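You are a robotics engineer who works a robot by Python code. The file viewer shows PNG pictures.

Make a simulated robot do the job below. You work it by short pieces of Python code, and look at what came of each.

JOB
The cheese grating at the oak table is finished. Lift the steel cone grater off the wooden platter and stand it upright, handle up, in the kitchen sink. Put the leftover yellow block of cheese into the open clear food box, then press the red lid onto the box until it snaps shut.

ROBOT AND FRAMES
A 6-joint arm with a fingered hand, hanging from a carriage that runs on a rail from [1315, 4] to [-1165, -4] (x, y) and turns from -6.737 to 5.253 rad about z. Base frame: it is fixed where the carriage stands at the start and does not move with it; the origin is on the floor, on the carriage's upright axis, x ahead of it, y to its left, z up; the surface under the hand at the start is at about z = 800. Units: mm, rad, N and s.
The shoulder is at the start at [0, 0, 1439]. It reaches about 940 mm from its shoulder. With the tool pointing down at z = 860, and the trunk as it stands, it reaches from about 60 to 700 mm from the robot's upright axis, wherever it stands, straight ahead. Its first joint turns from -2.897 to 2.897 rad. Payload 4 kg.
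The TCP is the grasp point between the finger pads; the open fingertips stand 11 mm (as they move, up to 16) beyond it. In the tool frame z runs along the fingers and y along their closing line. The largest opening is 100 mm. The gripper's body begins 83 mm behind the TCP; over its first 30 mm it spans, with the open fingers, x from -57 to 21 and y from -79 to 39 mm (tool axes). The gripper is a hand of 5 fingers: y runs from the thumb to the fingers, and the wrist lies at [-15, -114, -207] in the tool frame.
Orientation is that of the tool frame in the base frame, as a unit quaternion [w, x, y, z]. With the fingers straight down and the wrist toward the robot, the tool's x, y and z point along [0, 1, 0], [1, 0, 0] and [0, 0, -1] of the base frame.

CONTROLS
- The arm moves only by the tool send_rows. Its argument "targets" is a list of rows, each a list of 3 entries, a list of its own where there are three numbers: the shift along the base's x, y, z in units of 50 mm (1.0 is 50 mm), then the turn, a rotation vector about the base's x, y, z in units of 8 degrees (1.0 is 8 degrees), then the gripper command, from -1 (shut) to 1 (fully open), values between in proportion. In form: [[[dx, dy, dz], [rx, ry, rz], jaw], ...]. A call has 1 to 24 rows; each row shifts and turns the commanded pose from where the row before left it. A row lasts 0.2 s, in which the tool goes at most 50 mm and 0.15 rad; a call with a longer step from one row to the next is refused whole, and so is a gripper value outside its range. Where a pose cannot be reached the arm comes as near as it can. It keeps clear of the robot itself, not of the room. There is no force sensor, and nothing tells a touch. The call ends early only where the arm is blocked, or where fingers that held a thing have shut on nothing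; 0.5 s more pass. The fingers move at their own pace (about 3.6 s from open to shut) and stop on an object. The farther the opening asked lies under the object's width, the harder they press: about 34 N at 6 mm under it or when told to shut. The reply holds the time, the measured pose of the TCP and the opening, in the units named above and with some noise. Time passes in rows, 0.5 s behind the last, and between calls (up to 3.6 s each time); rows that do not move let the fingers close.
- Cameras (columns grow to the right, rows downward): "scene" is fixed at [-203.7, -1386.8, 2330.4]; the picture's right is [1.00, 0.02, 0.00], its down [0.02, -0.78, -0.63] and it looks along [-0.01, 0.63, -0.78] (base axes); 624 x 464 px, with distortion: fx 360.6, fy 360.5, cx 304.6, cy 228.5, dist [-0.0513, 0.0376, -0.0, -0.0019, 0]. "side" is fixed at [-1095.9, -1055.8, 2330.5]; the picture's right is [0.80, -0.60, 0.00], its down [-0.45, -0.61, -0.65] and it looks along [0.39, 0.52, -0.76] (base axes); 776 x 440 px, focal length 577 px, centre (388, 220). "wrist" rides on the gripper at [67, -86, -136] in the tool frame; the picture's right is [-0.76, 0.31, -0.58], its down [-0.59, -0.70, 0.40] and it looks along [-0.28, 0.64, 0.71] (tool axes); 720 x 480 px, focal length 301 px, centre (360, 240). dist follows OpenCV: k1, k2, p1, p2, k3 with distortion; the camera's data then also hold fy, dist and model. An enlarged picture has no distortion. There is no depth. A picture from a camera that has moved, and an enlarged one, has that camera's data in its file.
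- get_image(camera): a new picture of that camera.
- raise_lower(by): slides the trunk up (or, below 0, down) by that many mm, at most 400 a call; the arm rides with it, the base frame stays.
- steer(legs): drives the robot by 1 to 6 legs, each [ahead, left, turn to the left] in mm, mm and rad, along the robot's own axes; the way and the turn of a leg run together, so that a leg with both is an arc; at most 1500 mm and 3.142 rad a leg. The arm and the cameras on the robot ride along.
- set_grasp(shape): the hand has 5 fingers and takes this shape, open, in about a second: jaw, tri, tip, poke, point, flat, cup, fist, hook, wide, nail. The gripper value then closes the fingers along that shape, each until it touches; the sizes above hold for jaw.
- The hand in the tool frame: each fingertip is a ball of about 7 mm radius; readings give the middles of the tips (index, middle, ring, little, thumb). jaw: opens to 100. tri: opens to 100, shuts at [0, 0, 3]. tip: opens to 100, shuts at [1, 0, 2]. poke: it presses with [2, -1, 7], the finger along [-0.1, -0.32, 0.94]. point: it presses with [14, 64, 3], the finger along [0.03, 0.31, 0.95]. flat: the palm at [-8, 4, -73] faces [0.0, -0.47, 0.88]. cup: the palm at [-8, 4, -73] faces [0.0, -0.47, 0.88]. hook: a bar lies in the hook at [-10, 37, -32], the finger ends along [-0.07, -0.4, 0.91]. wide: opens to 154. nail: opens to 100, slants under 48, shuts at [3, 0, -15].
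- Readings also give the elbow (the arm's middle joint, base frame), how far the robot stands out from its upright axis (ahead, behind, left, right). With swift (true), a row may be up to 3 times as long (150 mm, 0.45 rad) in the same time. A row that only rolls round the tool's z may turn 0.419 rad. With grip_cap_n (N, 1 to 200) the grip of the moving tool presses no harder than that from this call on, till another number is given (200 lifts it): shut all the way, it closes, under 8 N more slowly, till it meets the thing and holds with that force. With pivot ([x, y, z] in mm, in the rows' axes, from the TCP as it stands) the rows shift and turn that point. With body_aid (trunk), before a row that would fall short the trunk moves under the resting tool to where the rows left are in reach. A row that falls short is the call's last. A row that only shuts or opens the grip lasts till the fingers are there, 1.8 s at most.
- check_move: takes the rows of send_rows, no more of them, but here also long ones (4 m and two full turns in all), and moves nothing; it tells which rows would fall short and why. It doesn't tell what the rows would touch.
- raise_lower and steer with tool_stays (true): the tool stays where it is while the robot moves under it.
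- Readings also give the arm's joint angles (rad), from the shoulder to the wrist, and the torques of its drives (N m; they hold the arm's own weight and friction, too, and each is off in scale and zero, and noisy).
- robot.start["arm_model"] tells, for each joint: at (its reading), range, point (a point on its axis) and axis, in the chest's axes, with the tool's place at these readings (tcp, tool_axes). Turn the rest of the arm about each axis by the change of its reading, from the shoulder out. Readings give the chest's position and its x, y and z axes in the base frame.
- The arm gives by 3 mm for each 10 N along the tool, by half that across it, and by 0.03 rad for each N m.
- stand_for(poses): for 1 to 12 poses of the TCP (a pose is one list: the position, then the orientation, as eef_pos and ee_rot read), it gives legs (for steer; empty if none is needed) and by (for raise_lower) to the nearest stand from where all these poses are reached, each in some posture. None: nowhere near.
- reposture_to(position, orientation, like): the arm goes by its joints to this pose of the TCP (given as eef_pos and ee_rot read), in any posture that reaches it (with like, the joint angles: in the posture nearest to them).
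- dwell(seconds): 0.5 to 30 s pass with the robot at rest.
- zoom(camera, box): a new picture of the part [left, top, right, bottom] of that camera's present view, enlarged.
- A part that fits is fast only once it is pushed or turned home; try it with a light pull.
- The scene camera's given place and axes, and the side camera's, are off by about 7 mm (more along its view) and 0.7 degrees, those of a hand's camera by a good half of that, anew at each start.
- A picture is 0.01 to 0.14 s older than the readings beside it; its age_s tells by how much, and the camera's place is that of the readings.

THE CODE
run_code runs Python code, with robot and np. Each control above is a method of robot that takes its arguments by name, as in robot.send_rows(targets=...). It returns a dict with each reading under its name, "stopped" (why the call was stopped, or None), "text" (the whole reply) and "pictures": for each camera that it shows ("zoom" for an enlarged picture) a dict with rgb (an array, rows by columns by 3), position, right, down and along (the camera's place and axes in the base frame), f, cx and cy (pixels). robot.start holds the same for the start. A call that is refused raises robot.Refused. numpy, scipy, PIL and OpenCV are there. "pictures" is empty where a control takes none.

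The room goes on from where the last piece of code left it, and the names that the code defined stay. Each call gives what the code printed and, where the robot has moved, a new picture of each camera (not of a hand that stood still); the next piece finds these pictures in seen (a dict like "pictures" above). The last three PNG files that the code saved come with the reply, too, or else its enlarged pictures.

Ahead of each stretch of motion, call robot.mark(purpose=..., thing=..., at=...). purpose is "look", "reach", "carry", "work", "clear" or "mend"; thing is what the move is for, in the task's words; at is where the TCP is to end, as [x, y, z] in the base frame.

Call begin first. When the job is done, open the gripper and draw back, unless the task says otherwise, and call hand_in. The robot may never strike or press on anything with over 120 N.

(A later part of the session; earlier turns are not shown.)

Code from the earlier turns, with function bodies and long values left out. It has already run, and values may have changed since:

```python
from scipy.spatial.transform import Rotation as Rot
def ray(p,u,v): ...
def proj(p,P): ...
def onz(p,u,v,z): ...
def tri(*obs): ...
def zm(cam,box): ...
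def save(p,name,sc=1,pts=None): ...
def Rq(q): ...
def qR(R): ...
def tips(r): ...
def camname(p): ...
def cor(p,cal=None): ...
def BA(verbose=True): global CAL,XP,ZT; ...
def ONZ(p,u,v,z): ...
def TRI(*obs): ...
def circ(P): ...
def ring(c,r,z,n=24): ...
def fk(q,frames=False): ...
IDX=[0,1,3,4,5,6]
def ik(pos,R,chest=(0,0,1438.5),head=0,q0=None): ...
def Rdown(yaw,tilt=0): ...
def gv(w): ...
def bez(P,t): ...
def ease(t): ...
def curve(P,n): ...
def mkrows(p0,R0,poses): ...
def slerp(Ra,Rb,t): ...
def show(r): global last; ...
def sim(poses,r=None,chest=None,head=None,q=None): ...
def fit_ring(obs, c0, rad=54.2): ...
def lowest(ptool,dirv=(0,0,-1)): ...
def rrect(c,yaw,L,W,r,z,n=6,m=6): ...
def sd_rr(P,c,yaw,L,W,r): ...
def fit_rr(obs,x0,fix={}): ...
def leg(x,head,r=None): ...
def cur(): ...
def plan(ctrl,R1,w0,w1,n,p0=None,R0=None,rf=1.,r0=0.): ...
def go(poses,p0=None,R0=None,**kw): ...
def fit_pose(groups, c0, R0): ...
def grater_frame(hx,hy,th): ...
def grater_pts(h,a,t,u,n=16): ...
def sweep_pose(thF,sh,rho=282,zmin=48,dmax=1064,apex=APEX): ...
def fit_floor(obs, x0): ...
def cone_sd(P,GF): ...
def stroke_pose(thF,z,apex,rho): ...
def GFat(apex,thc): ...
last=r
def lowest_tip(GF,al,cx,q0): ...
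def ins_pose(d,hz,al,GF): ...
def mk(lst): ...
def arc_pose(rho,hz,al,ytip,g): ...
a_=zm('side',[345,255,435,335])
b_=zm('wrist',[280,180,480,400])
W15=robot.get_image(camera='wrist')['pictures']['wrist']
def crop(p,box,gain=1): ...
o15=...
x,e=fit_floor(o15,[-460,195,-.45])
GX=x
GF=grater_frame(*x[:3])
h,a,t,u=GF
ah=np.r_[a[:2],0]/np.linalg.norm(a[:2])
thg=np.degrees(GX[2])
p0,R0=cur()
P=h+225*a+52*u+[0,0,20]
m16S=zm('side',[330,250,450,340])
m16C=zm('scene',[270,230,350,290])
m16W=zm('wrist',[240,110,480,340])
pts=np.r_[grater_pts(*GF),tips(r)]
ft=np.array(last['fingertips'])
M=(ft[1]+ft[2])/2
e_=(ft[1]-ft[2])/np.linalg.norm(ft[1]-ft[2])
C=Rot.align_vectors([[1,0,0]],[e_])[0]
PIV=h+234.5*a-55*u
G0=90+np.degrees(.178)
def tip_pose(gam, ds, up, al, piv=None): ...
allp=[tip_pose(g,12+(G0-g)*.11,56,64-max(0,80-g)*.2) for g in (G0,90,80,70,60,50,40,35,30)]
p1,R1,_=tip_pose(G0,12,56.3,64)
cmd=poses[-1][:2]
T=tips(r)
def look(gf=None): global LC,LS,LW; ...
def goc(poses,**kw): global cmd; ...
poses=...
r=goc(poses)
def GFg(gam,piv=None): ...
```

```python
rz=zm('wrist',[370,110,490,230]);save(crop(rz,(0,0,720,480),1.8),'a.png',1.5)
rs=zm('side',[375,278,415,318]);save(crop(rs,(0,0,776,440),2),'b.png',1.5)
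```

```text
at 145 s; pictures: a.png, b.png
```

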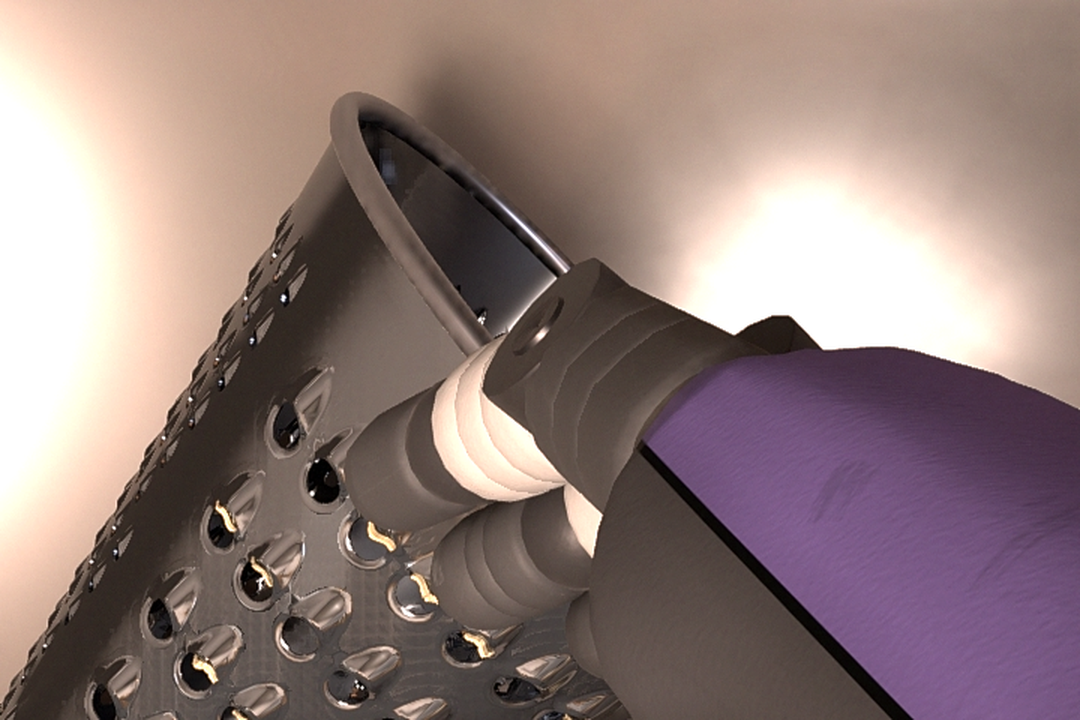

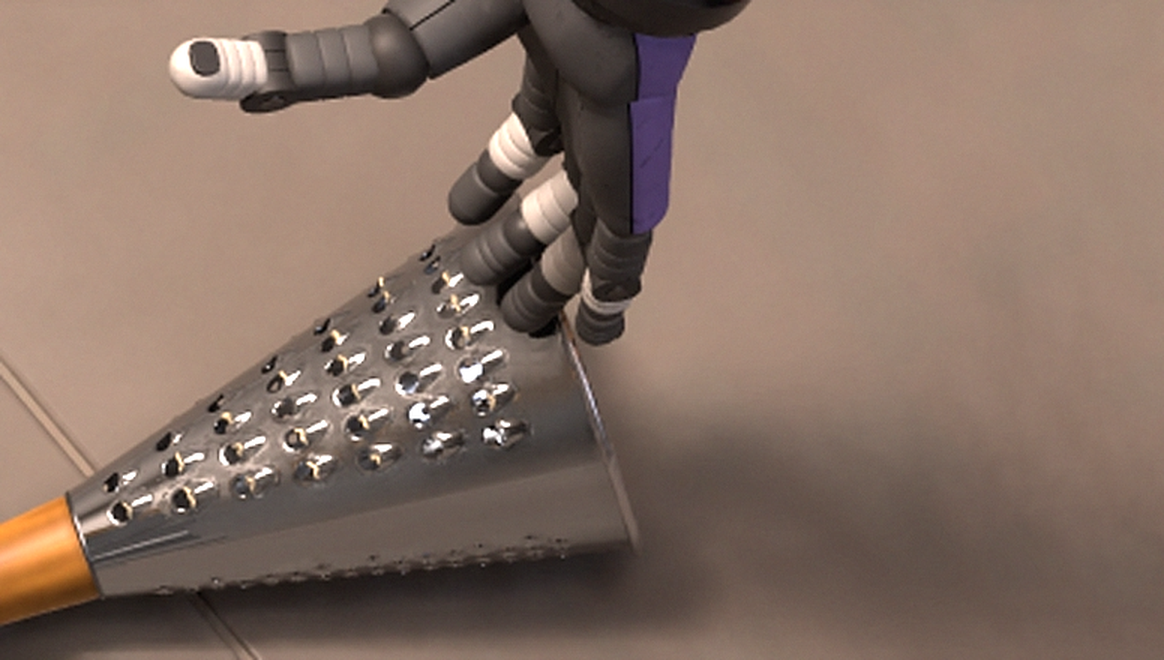

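```python
o=[(rz,'rim',u_/1.5,v_/1.5) for u_,v_ in [(480,345),(425,272),(380,205),(348,145),(342,115),(358,101),(400,122),(460,168),(520,222),(562,263)]]+[(LW,'end',400/1.5,579/1.5),(LW,'collar',502/1.5,495/1.5)]
x,e=fit_floor(o,[-415,175,-.39]);print(x,np.degrees(x[2]),e)
GX=x;GF=grater_frame(*x[:3]);h,a,t,u=GF;ah=np.r_[a[:2],0]/np.linalg.norm(a[:2]);thg=np.degrees(GX[2])
T=tips(last);print('s',(T-h)@a,'lat',(T-h)@t,'up',(T-h)@u)
pts=np.r_[grater_pts(*GF,n=32),T]
save(cor(crop(rz,(0,0,720,480),1.8)),'a.png',1.5,pts);save(cor(crop(rs,(0,0,776,440),2)),'b.png',1.5,pts)
```

```text
[-408.708  168.71    -0.349   -2.199] -19.997377151008752 1.6
s [221.369 219.597 225.872 241.62  163.251] lat [ 22.779   6.034 -10.397 -30.555  -6.955] up [ 68.018  62.326  60.019  73.749 222.61 ]
at 145 s; pictures: a.png, b.png
```

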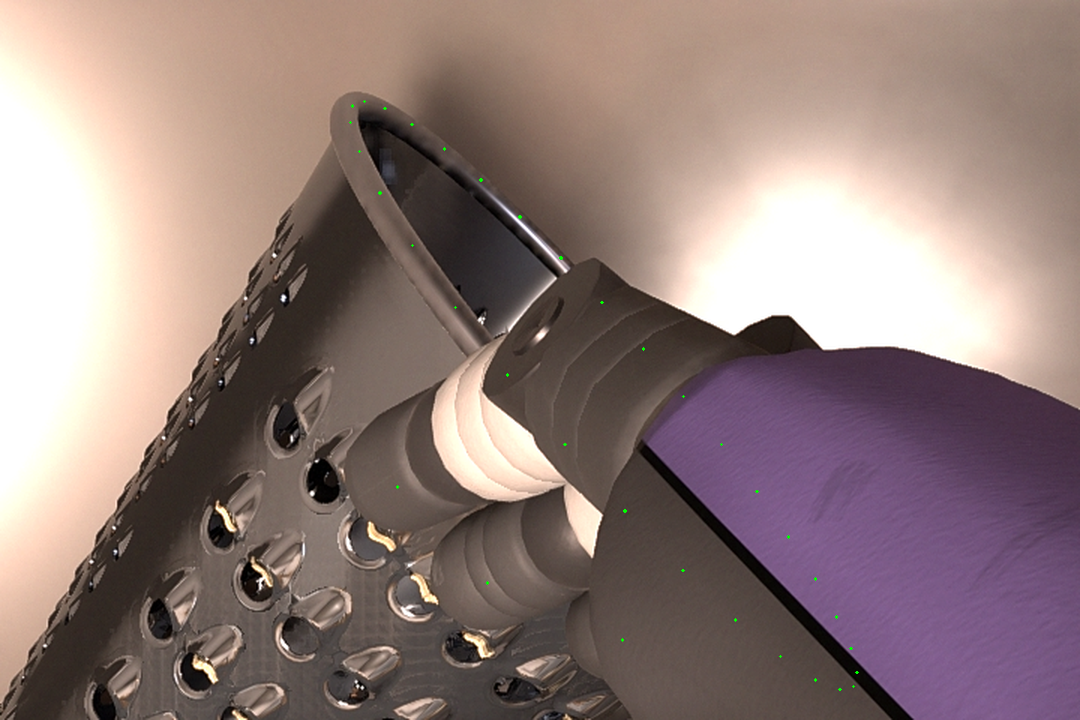

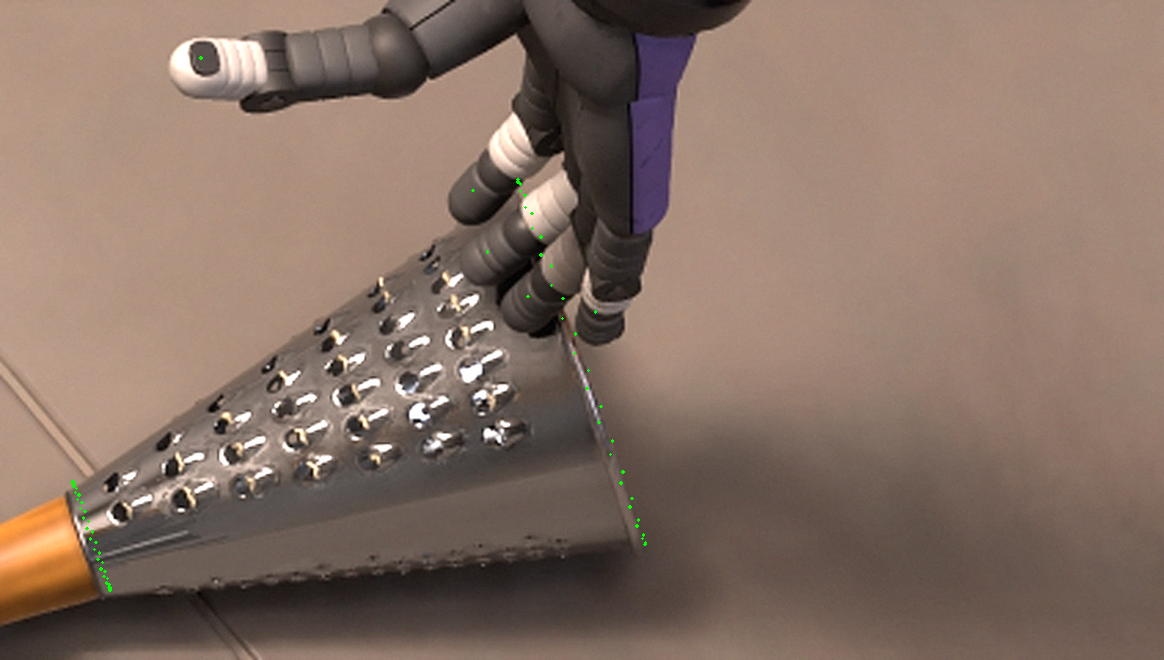

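```python
h=h+[0,0,-1.0];PIV=h+234.5*a-55*u
M=np.array([-19,82.5,-17.5])
p1,R1,_=tip_pose(G0,3,66,62)
poses=[(p,R,1) for p,R,_ in plan([cmd[0]+[0,0,7],p1],R1,0,0,4,*cmd)]
r=goc(poses,grip_cap_n=200);print(cmd[0])
T=tips(r);print('s',(T-h)@a,'lat',(T-h)@t,'up',(T-h)@u)
look()
```

```text
{'stopped': None, 'time_s': 145.9, 'eef_pos': [-253.7, 118.3, 183.3], 'ee_rot': [-0.438, 0.659, 0.549, -0.268], 'grip_width': 153.6, 'fingertips': [[6.1, 81.9, -20.3], [-11.2, 84.3, -17.0], [-28.4, 83.9, -19.8], [-46.6, 75.3, -41.9], [0.1, -85.7, -14.4]], 'joint angles': [1.778, -0.195, 0.0, 0.716, -0.424, -0.822, 0.675], 'joint torques': [-2.4, -1.98, -0.46, 0.76, -0.77, -0.32, 0.04], 'elbow': [-259.9, -7.6, 675.9], 'robot x, y, heading': [-224.5, -1.1, 1.949], 'chest position': [-224.4, -0.2, 1047.1]}
[-255.803  118.66   182.142]
s [234.671 233.402 237.08  256.698 178.793] lat [ 24.765   7.987  -9.01  -27.894  -7.283] up [ 71.825  66.097  64.9    77.234 226.78 ]
at 146 s; pictures: scene, wrist, side, a.png, b.png, c.png
```

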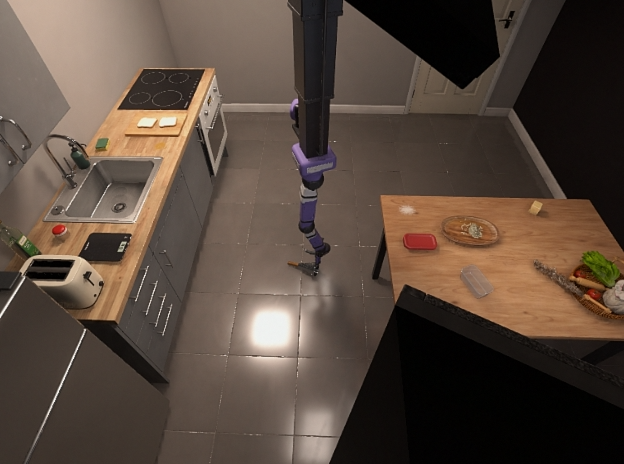

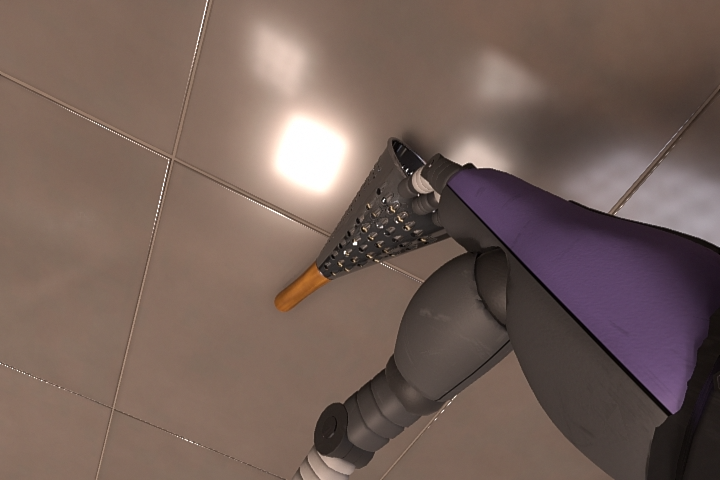

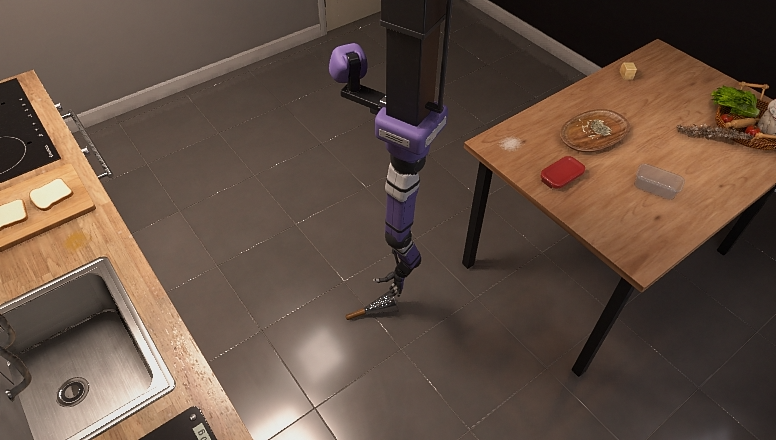

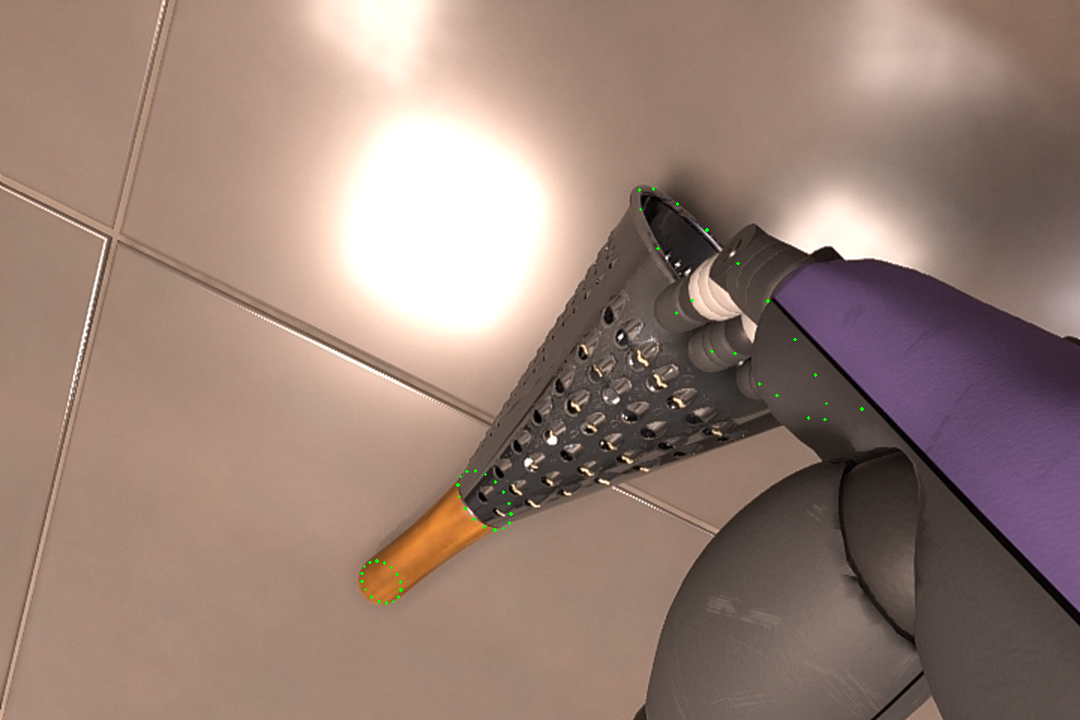

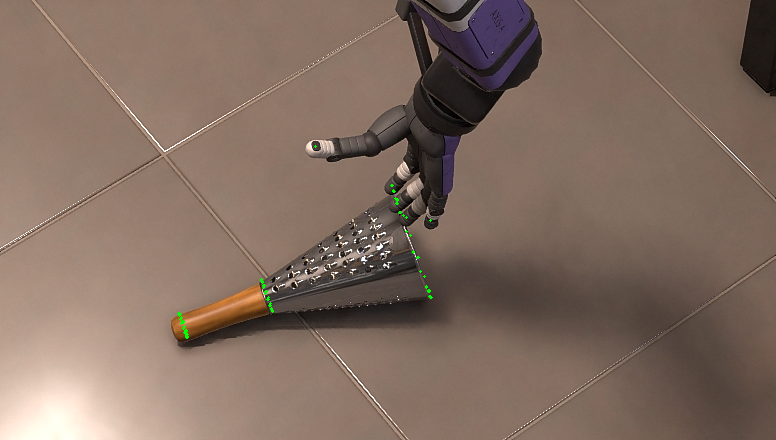

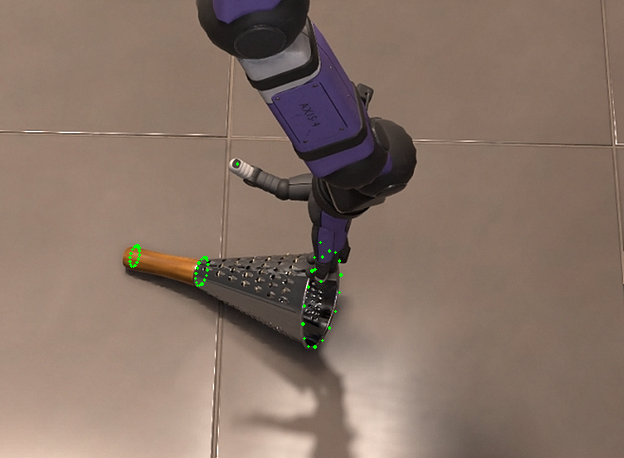

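```python
poses=[tip_pose(G0,ds,up,62) for ds,up in ((6,64.5),(7,61.5),(7,59),(7,57.5))]
r=goc(poses);print(cmd[0])
T=tips(r);print('s',(T-h)@a,'lat',(T-h)@t,'up',(T-h)@u)
look()
```

```text
{'stopped': None, 'time_s': 147.4, 'eef_pos': [-257.7, 119.9, 175.2], 'ee_rot': [-0.435, 0.661, 0.549, -0.268], 'grip_width': 153.2, 'fingertips': [[6.1, 81.9, -20.3], [-11.8, 83.3, -15.3], [-27.0, 81.0, -17.0], [-46.6, 75.3, -41.9], [0.1, -85.7, -14.4]], 'joint angles': [1.733, -0.157, 0.0, 0.618, -0.408, -0.752, 0.691], 'joint torques': [-1.96, -0.2, -0.34, 2.14, 0.1, 0.62, -0.08], 'elbow': [-246.9, -3.3, 675.3], 'robot x, y, heading': [-224.5, -1.1, 1.949], 'chest position': [-225.9, -1.2, 1048.1]}
[-258.088  119.492  173.068]
s [229.419 226.305 228.229 251.419 172.607] lat [ 24.632   7.052  -8.283 -28.002  -6.816] up [ 64.807  59.459  60.065  70.555 219.545]
at 147 s; pictures: scene, wrist, side, a.png, b.png, c.png
```

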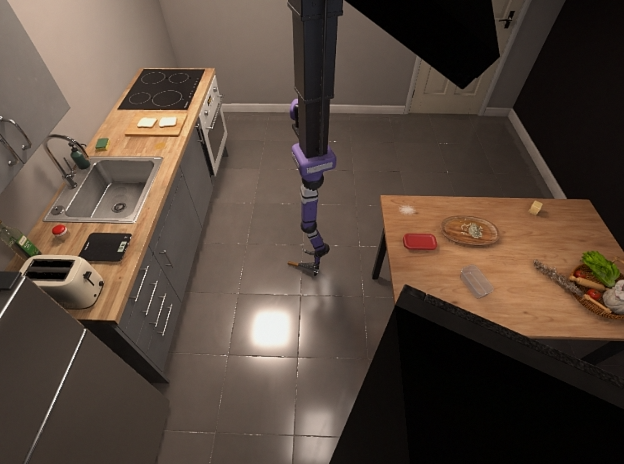

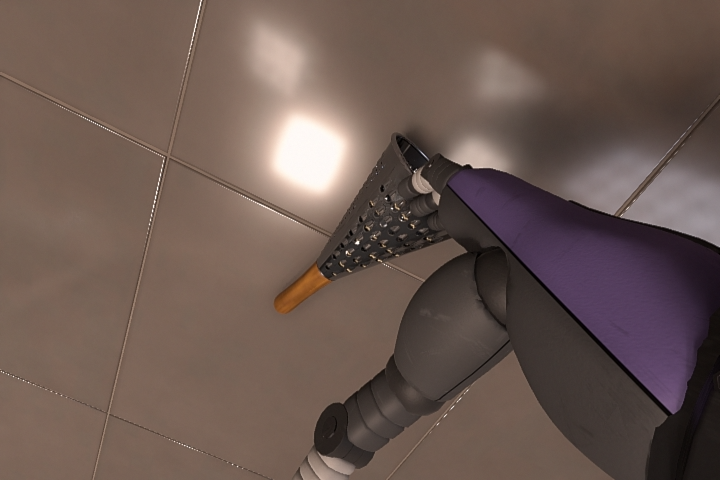

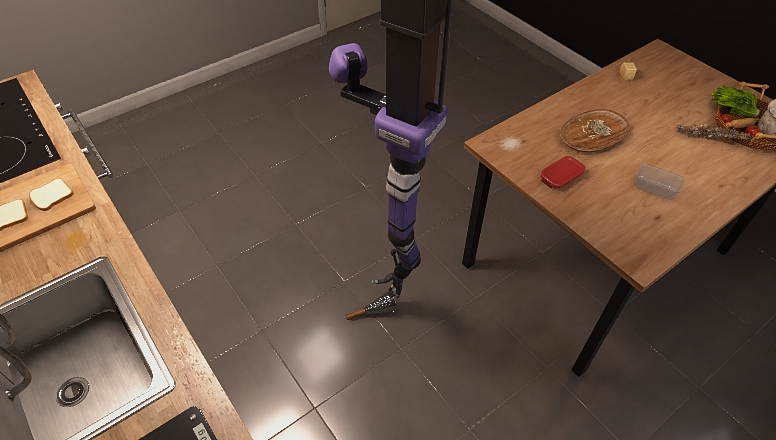

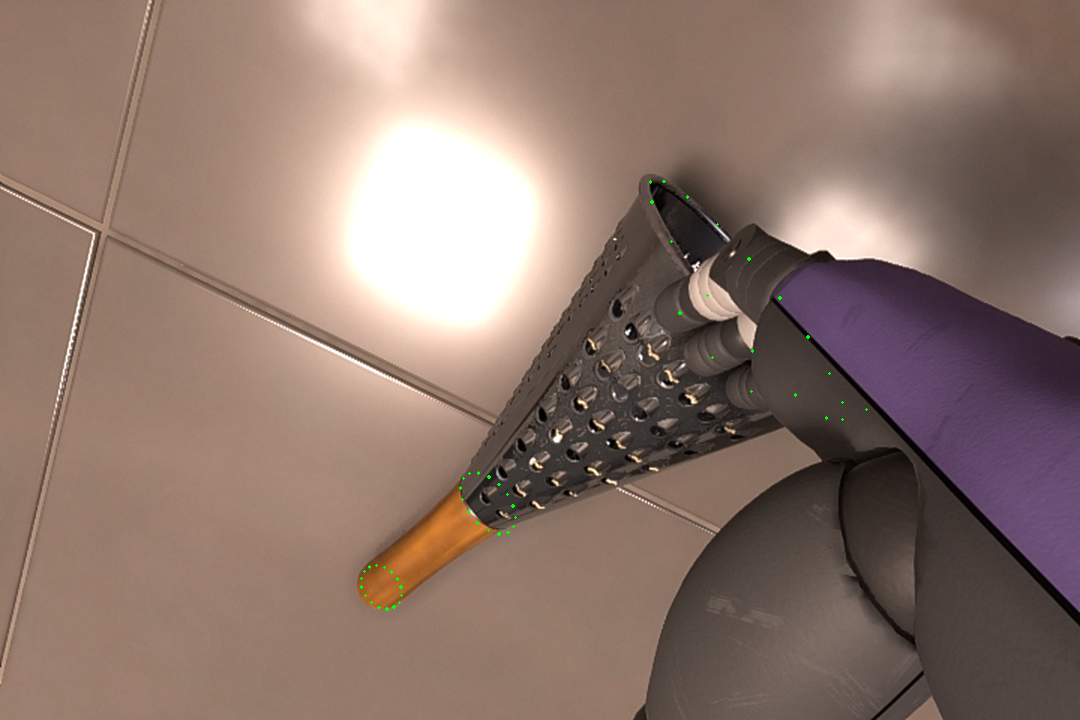

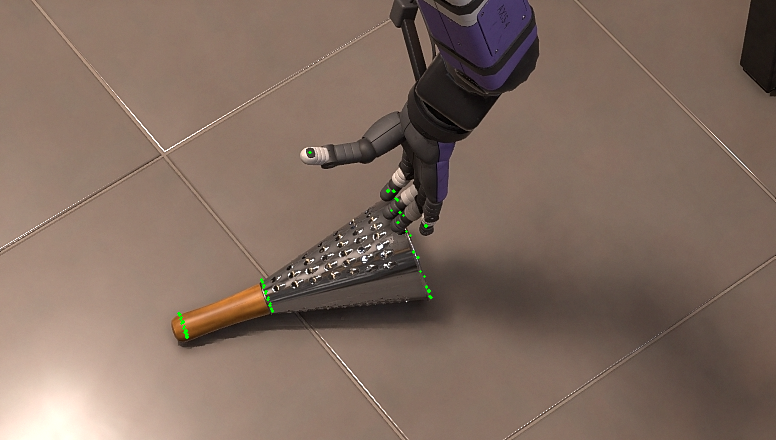

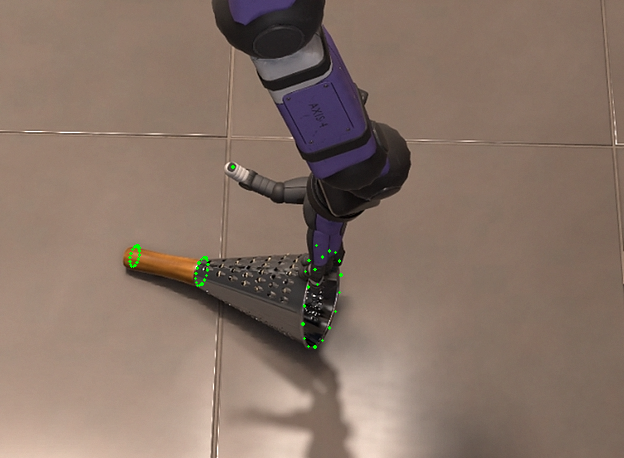

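```python
pc,Rc=cmd
poses=[(pc+ah*d+[0,0,dz],Rc,1) for d,dz in ((1,-1.2),(3,-2.2),(7,-2.5),(12,-2.2),(17,-1.8),(22,-1.2),(26,-0.8),(29,-0.5))]
r=goc(poses);print(cmd[0])
look(GFg(G0-15))
```

```text
{'stopped': None, 'time_s': 149.5, 'eef_pos': [-236.6, 111.0, 174.5], 'ee_rot': [-0.433, 0.66, 0.551, -0.27], 'grip_width': 153.2, 'fingertips': [[6.1, 81.9, -20.3], [-11.9, 85.9, -17.1], [-26.9, 84.2, -19.1], [-46.6, 75.3, -41.9], [0.1, -85.7, -14.4]], 'joint angles': [1.831, -0.126, 0.0, 0.613, -0.374, -0.81, 0.578], 'joint torques': [-1.55, 3.82, -0.27, 3.69, 1.57, 2.1, 0.06], 'elbow': [-235.4, -1.7, 674.2], 'robot x, y, heading': [-224.5, -1.1, 1.949], 'chest position': [-227.0, -0.7, 1047.2]}
[-230.836  109.575  172.568]
at 150 s; pictures: scene, wrist, side, a.png, b.png, c.png
```

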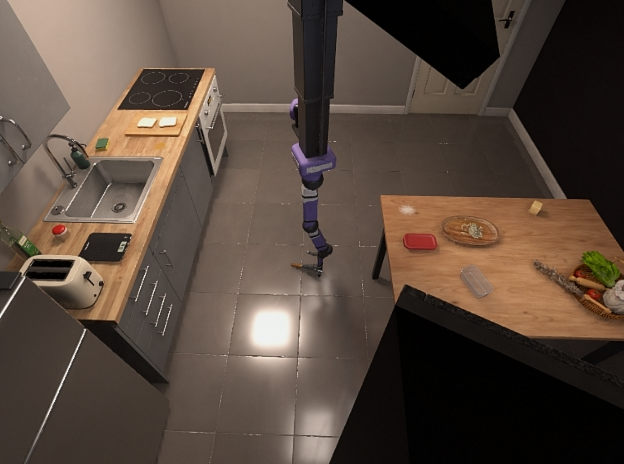

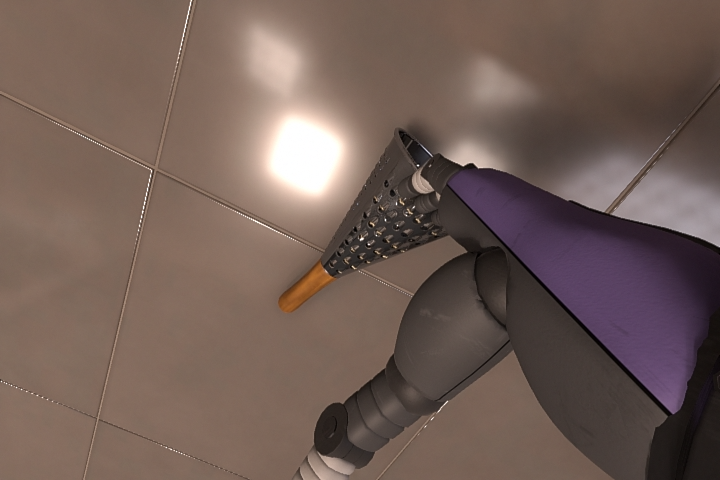

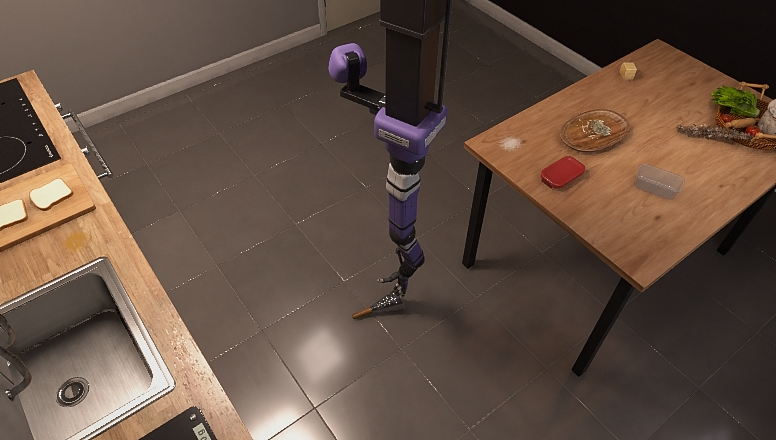

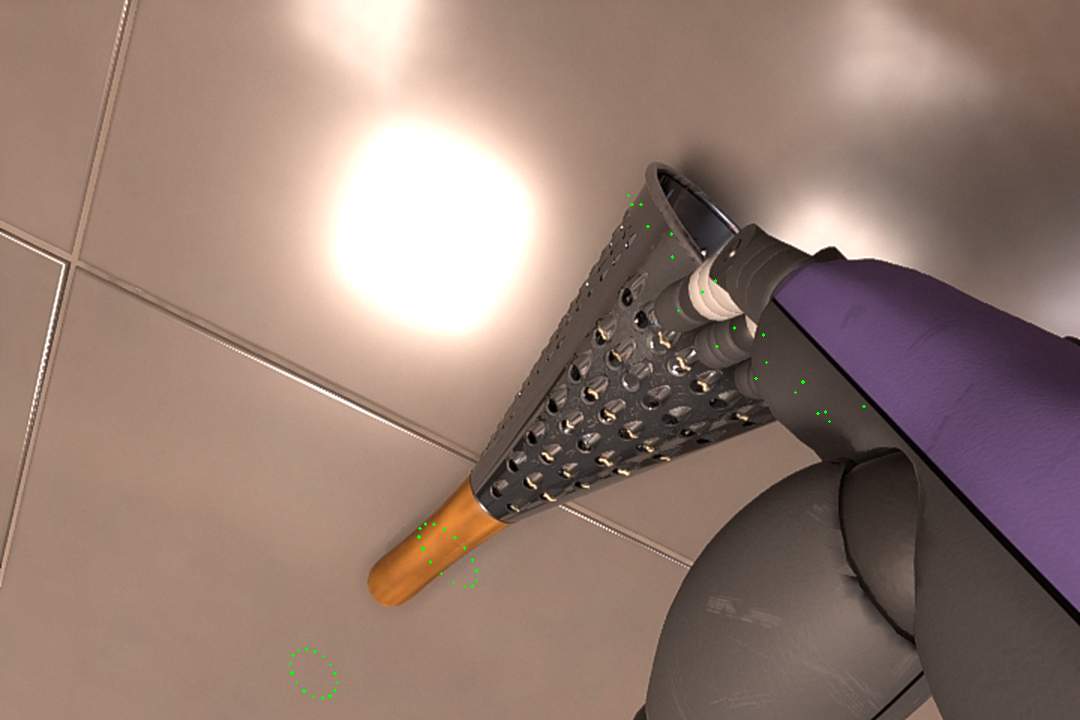

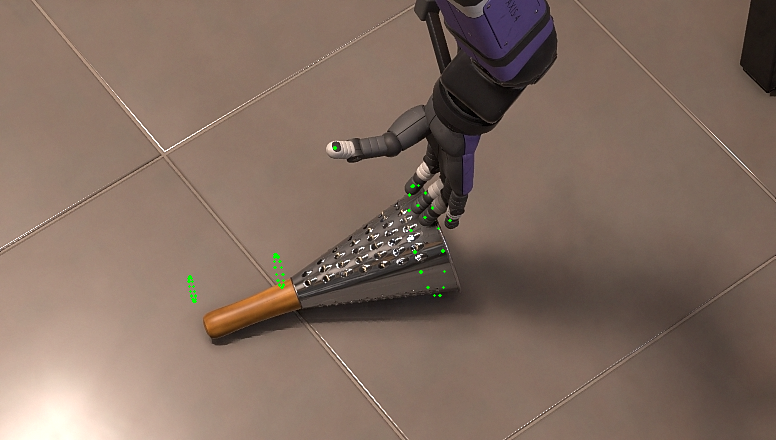

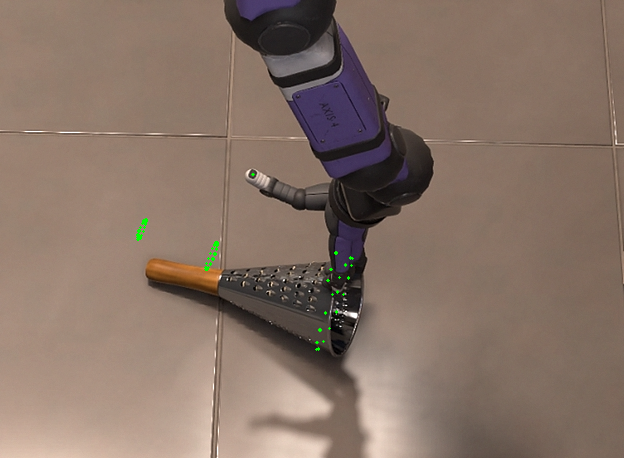

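```python
def jac(r,ptool):
    q=np.array(r['joint angles']);H=Rot.from_euler('z',r['robot x, y, heading'][2]);J=[]
    p,Rm=fk(q);P0=p+Rm@ptool
    for i in IDX:
        q2=q.copy();q2[i]+=1e-4;p,Rm=fk(q2);J.append(H.apply((p+Rm@ptool-P0)/1e-4)/1000)
    return np.array(J)
J=jac(last,M);print(J)
free=np.array([-2.3,-1.0,0.9,-0.75,-0.32,0.02])
dt=np.array(last['joint torques'])[IDX]-free
F=np.linalg.lstsq(J,dt,rcond=None)[0];print(dt,J@F,'force by hand',F,'out',F@ah,'lat',F@t)
o=[(LW,'rim',u_/1.5,v_/1.5) for u_,v_ in [(650,172),(657,165),(690,184),(734,226),(660,200),(680,232),(700,259)]]+[(LW,'end',392/1.5,581/1.5),(LW,'collar',495/1.5,497/1.5)]
x,e=fit_floor(o,[-385,160,-.35]);print(x,np.degrees(x[2]),e)
g=grater_frame(*x[:3]);T=tips(last);print('s',(T-g[0])@g[1],'lat',(T-g[0])@g[2],'up',(T-g[0])@g[3])
z=zm('scene',[305,255,335,285]);save(crop(z,(0,0,624,458),1.8),'a.png',1.5)
z=zm('side',[380,278,420,318]);save(crop(z,(0,0,776,440),2),'b.png',1.5)
```

```text
[[ 0.086 -0.043  0.   ]
 [ 0.931  0.11   0.053]
 [ 0.561  0.067  0.062]
 [ 0.07  -0.272 -0.071]
 [ 0.252  0.093 -0.043]
 [-0.014 -0.041 -0.004]]
[0.75 4.82 2.79 2.32 2.42 0.04] [0.66  5.049 2.486 2.305 2.285 0.05 ] force by hand [  6.69   -1.972 -18.283] out 6.961221238334105 lat 0.43526020217999173
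[-383.778  153.783   -0.322   -1.468] -18.42969814953625 1.3
s [224.245 223.313 225.391 245.176 166.565] lat [ 23.483   6.206  -8.877 -29.545  -5.869] up [ 64.059  56.926  57.186  70.168 218.888]
at 150 s; pictures: a.png, b.png
```

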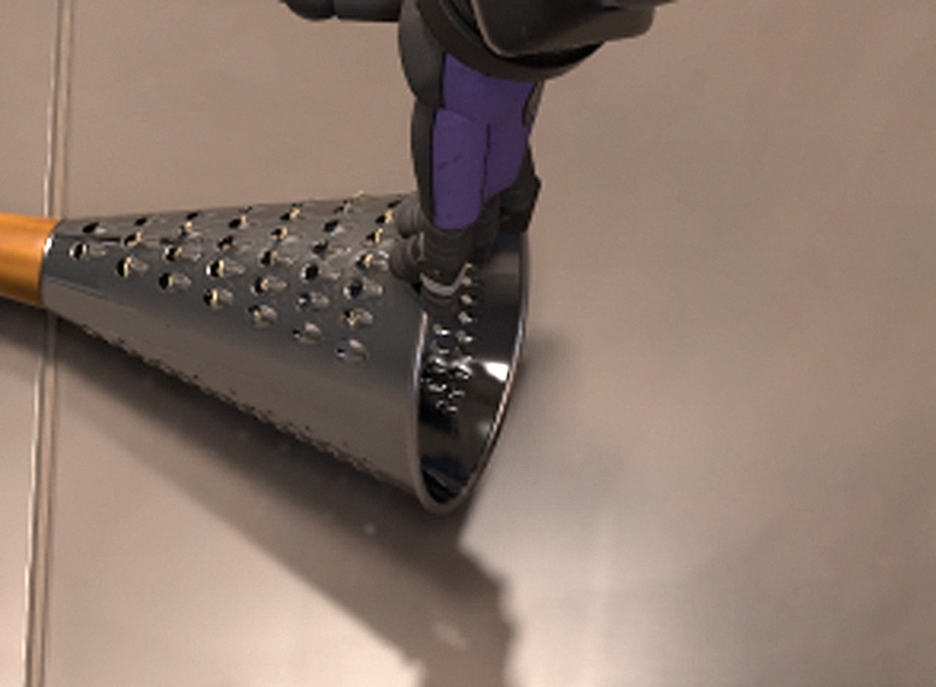

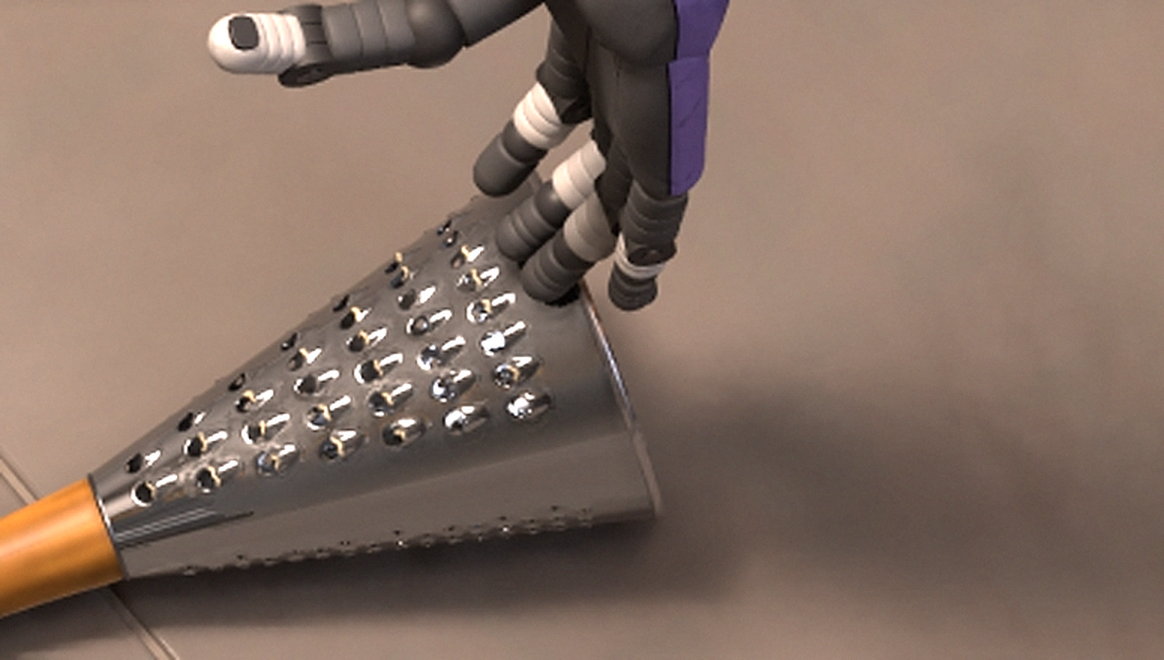

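```python
GX=x;GF=grater_frame(*x[:3]);h,a,t,u=GF;ah=np.r_[a[:2],0]/np.linalg.norm(a[:2]);thg=np.degrees(GX[2])
h=h+[0,0,-1.0];PIV=h+234.5*a-55*u
pc,Rc=cmd
poses=[(pc-ah*4+[0,0,4],Rc,1),(pc-ah*3+[0,0,9],Rc,1)]+[tip_pose(G0,ds,up,62) for ds,up in ((2,66),(1.5,63.5),(1.5,61),(1.5,59),(1.5,58))]
r=goc(poses);print(cmd[0])
T=tips(r);print('s',(T-h)@a,'lat',(T-h)@t,'up',(T-h)@u)
def force():
    J=jac(last,M);dt=np.array(last['joint torques'])[IDX]-free
    F=np.linalg.lstsq(J,dt,rcond=None)[0];print('force out %.1f lat %.1f down %.1f'%(F@ah,F@t,-F[2]))
force();look()
```

```text
{'stopped': None, 'time_s': 151.4, 'eef_pos': [-226.1, 108.1, 175.8], 'ee_rot': [-0.437, 0.648, 0.559, -0.276], 'grip_width': 153.2, 'fingertips': [[6.1, 81.9, -20.3], [-11.7, 83.2, -15.6], [-28.5, 85.0, -20.4], [-46.6, 75.3, -41.9], [0.1, -85.7, -14.4]], 'joint angles': [1.854, -0.089, 0.0, 0.564, -0.372, -0.822, 0.525], 'joint torques': [-1.97, 0.13, -0.26, 1.02, -0.76, -0.35, 0.0], 'elbow': [-222.8, -2.3, 671.3], 'robot x, y, heading': [-224.5, -1.1, 1.949], 'chest position': [-224.7, -1.5, 1047.5]}
[-226.816  107.021  174.534]
s [233.813 230.958 237.237 256.141 179.31 ] lat [ 26.086   8.62   -7.562 -26.481  -6.76 ] up [ 63.969  58.736  56.041  69.027 219.247]
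force out 1.0 lat -0.3 down -2.4
at 151 s; pictures: scene, wrist, side, a.png, b.png, c.png
```

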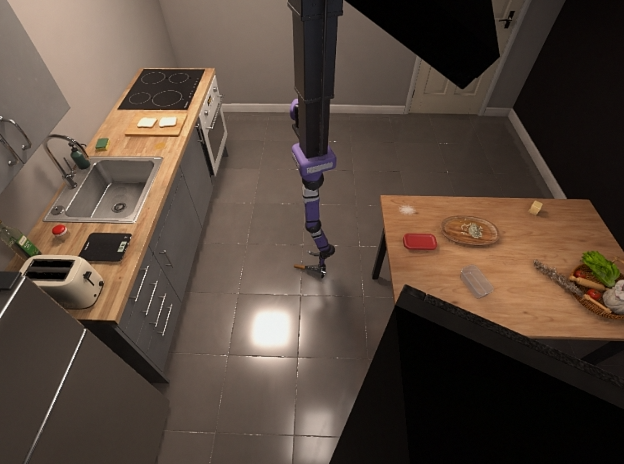

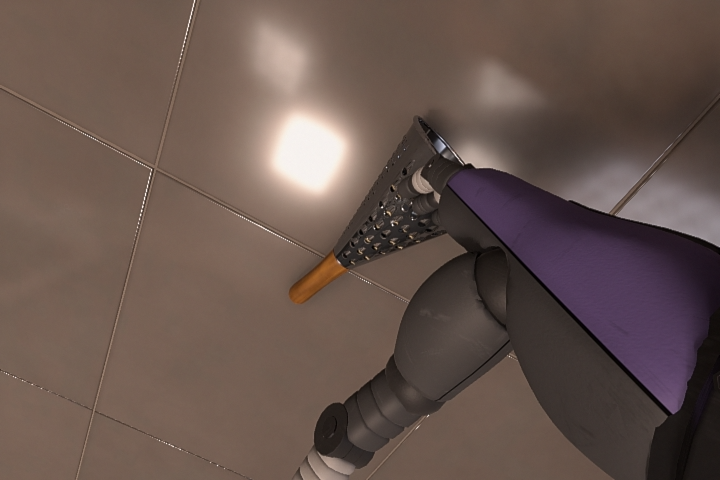

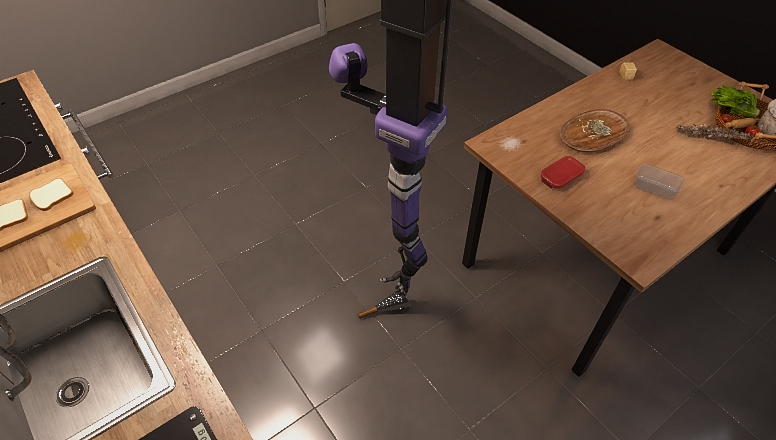

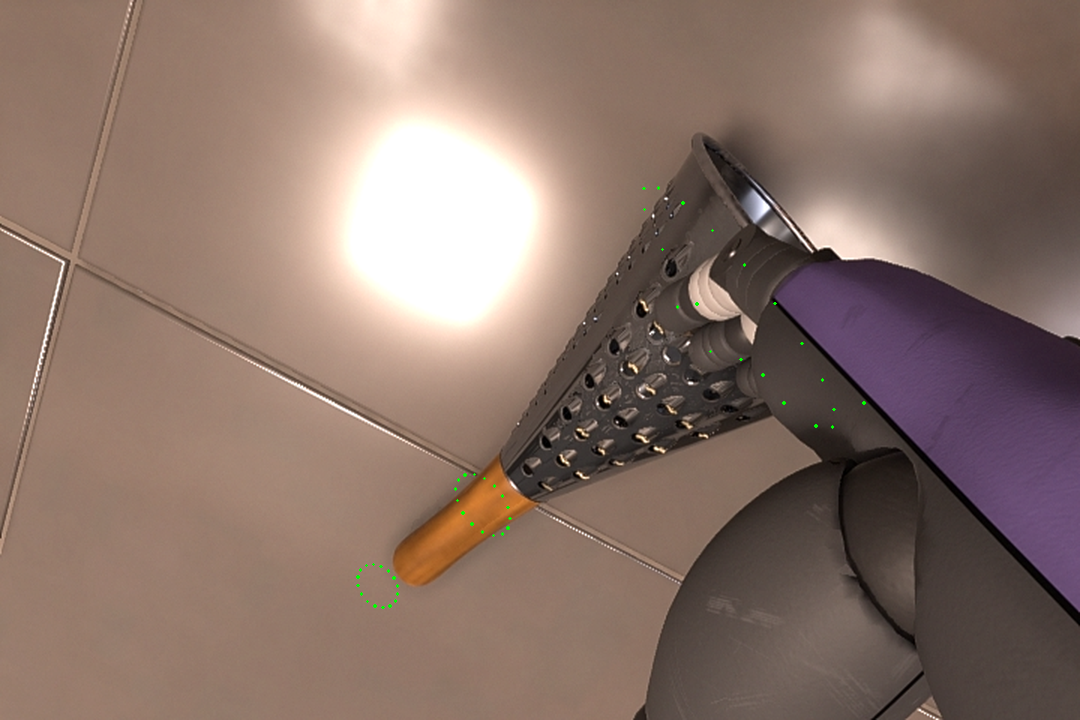

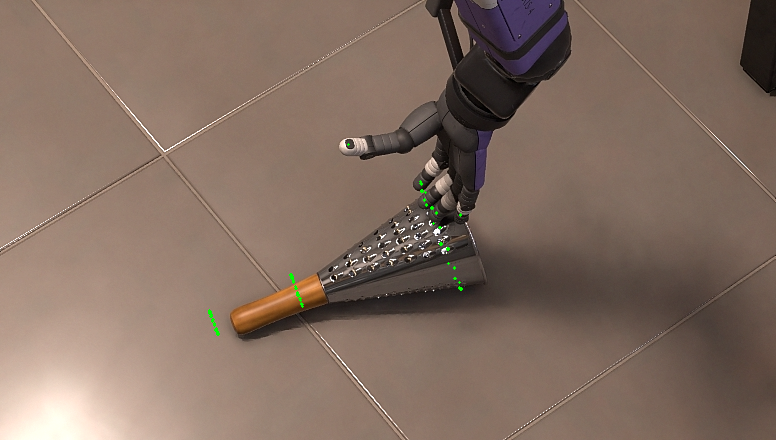

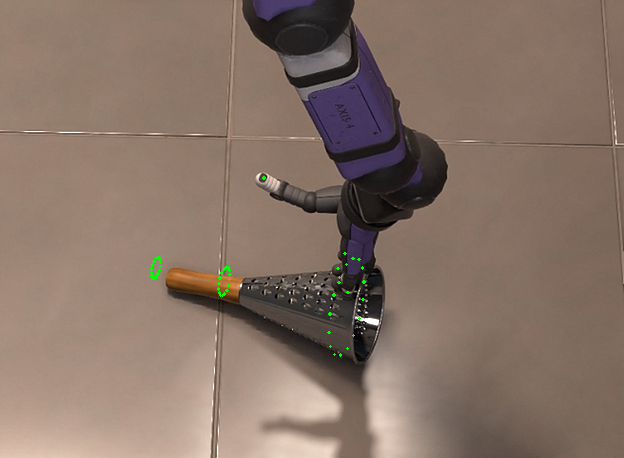

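```python
o=[(LW,'rim',u_/1.5,v_/1.5) for u_,v_ in [(696,142),(701,135),(735,162),(775,205),(808,246),(710,175),(730,205),(745,227)]]+[(LW,'end',417/1.5,563/1.5),(LW,'collar',524/1.5,476/1.5)]
x,e=fit_floor(o,[-365,147,-.32]);print(x,np.degrees(x[2]),e)
def setG(x):
    global GX,GF,h,a,t,u,ah,thg,PIV
    GX=x;GF=grater_frame(*x[:3]);h,a,t,u=GF;ah=np.r_[a[:2],0]/np.linalg.norm(a[:2]);thg=np.degrees(GX[2])
    h=h+[0,0,-1.0];PIV=h+234.5*a-55*u
setG(x)
pc,Rc=cmd;p1,R1,_=tip_pose(G0,2,74,62)
poses=[(p,R,1) for p,R,_ in plan([pc+[0,0,26]-ah*6,p1],R1,0,0,5,*cmd)]
r=goc(poses)
r=robot.steer(legs=[leg(-165,last['robot x, y, heading'][2])],tool_stays=True);show(r);cmd=cur()
T=tips(r);print('s',(T-h)@a,'lat',(T-h)@t,'up',(T-h)@u)
look()
```

```text
[-361.404  141.751   -0.301   -0.675] -17.24904904373537 1.0
{'stopped': None, 'time_s': 152.6, 'eef_pos': [-205.4, 98.9, 191.4], 'ee_rot': [-0.433, 0.645, 0.565, -0.278], 'grip_width': 153.2, 'fingertips': [[6.1, 81.9, -20.3], [-11.7, 83.2, -15.6], [-28.5, 85.0, -20.4], [-46.6, 75.3, -41.9], [0.1, -85.7, -14.4]], 'joint angles': [1.918, -0.133, 0.0, 0.726, -0.384, -0.955, 0.49], 'joint torques': [-2.39, -0.59, -0.46, 1.41, -0.64, -0.38, 0.02], 'elbow': [-237.9, 0.2, 675.1], 'robot x, y, heading': [-224.5, -1.1, 1.949], 'chest position': [-224.3, -1.4, 1047.5]}
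{'stopped': None, 'time_s': 154.8, 'eef_pos': [-205.0, 99.1, 191.2], 'ee_rot': [-0.433, 0.645, 0.565, -0.278], 'grip_width': 153.2, 'fingertips': [[6.1, 81.9, -20.3], [-11.7, 83.2, -15.6], [-28.5, 85.0, -20.4], [-46.6, 75.3, -41.9], [0.1, -85.7, -14.4]], 'joint angles': [1.89, -0.265, 0.0, 0.824, -0.38, -0.915, 0.504], 'joint torques': [-2.36, -2.35, -0.27, 1.54, -0.72, -0.37, 0.02], 'elbow': [-227.6, -3.6, 679.1], 'robot x, y, heading': [-163.5, -0.8, 1.956], 'chest position': [-164.0, 0.5, 1047.8]}
s [235.058 232.138 238.342 257.07  179.498] lat [ 24.935   7.48   -8.737 -27.749  -7.498] up [ 79.714  74.477  71.828  84.935 234.703]
at 155 s; pictures: scene, wrist, side, a.png, b.png, c.png
```

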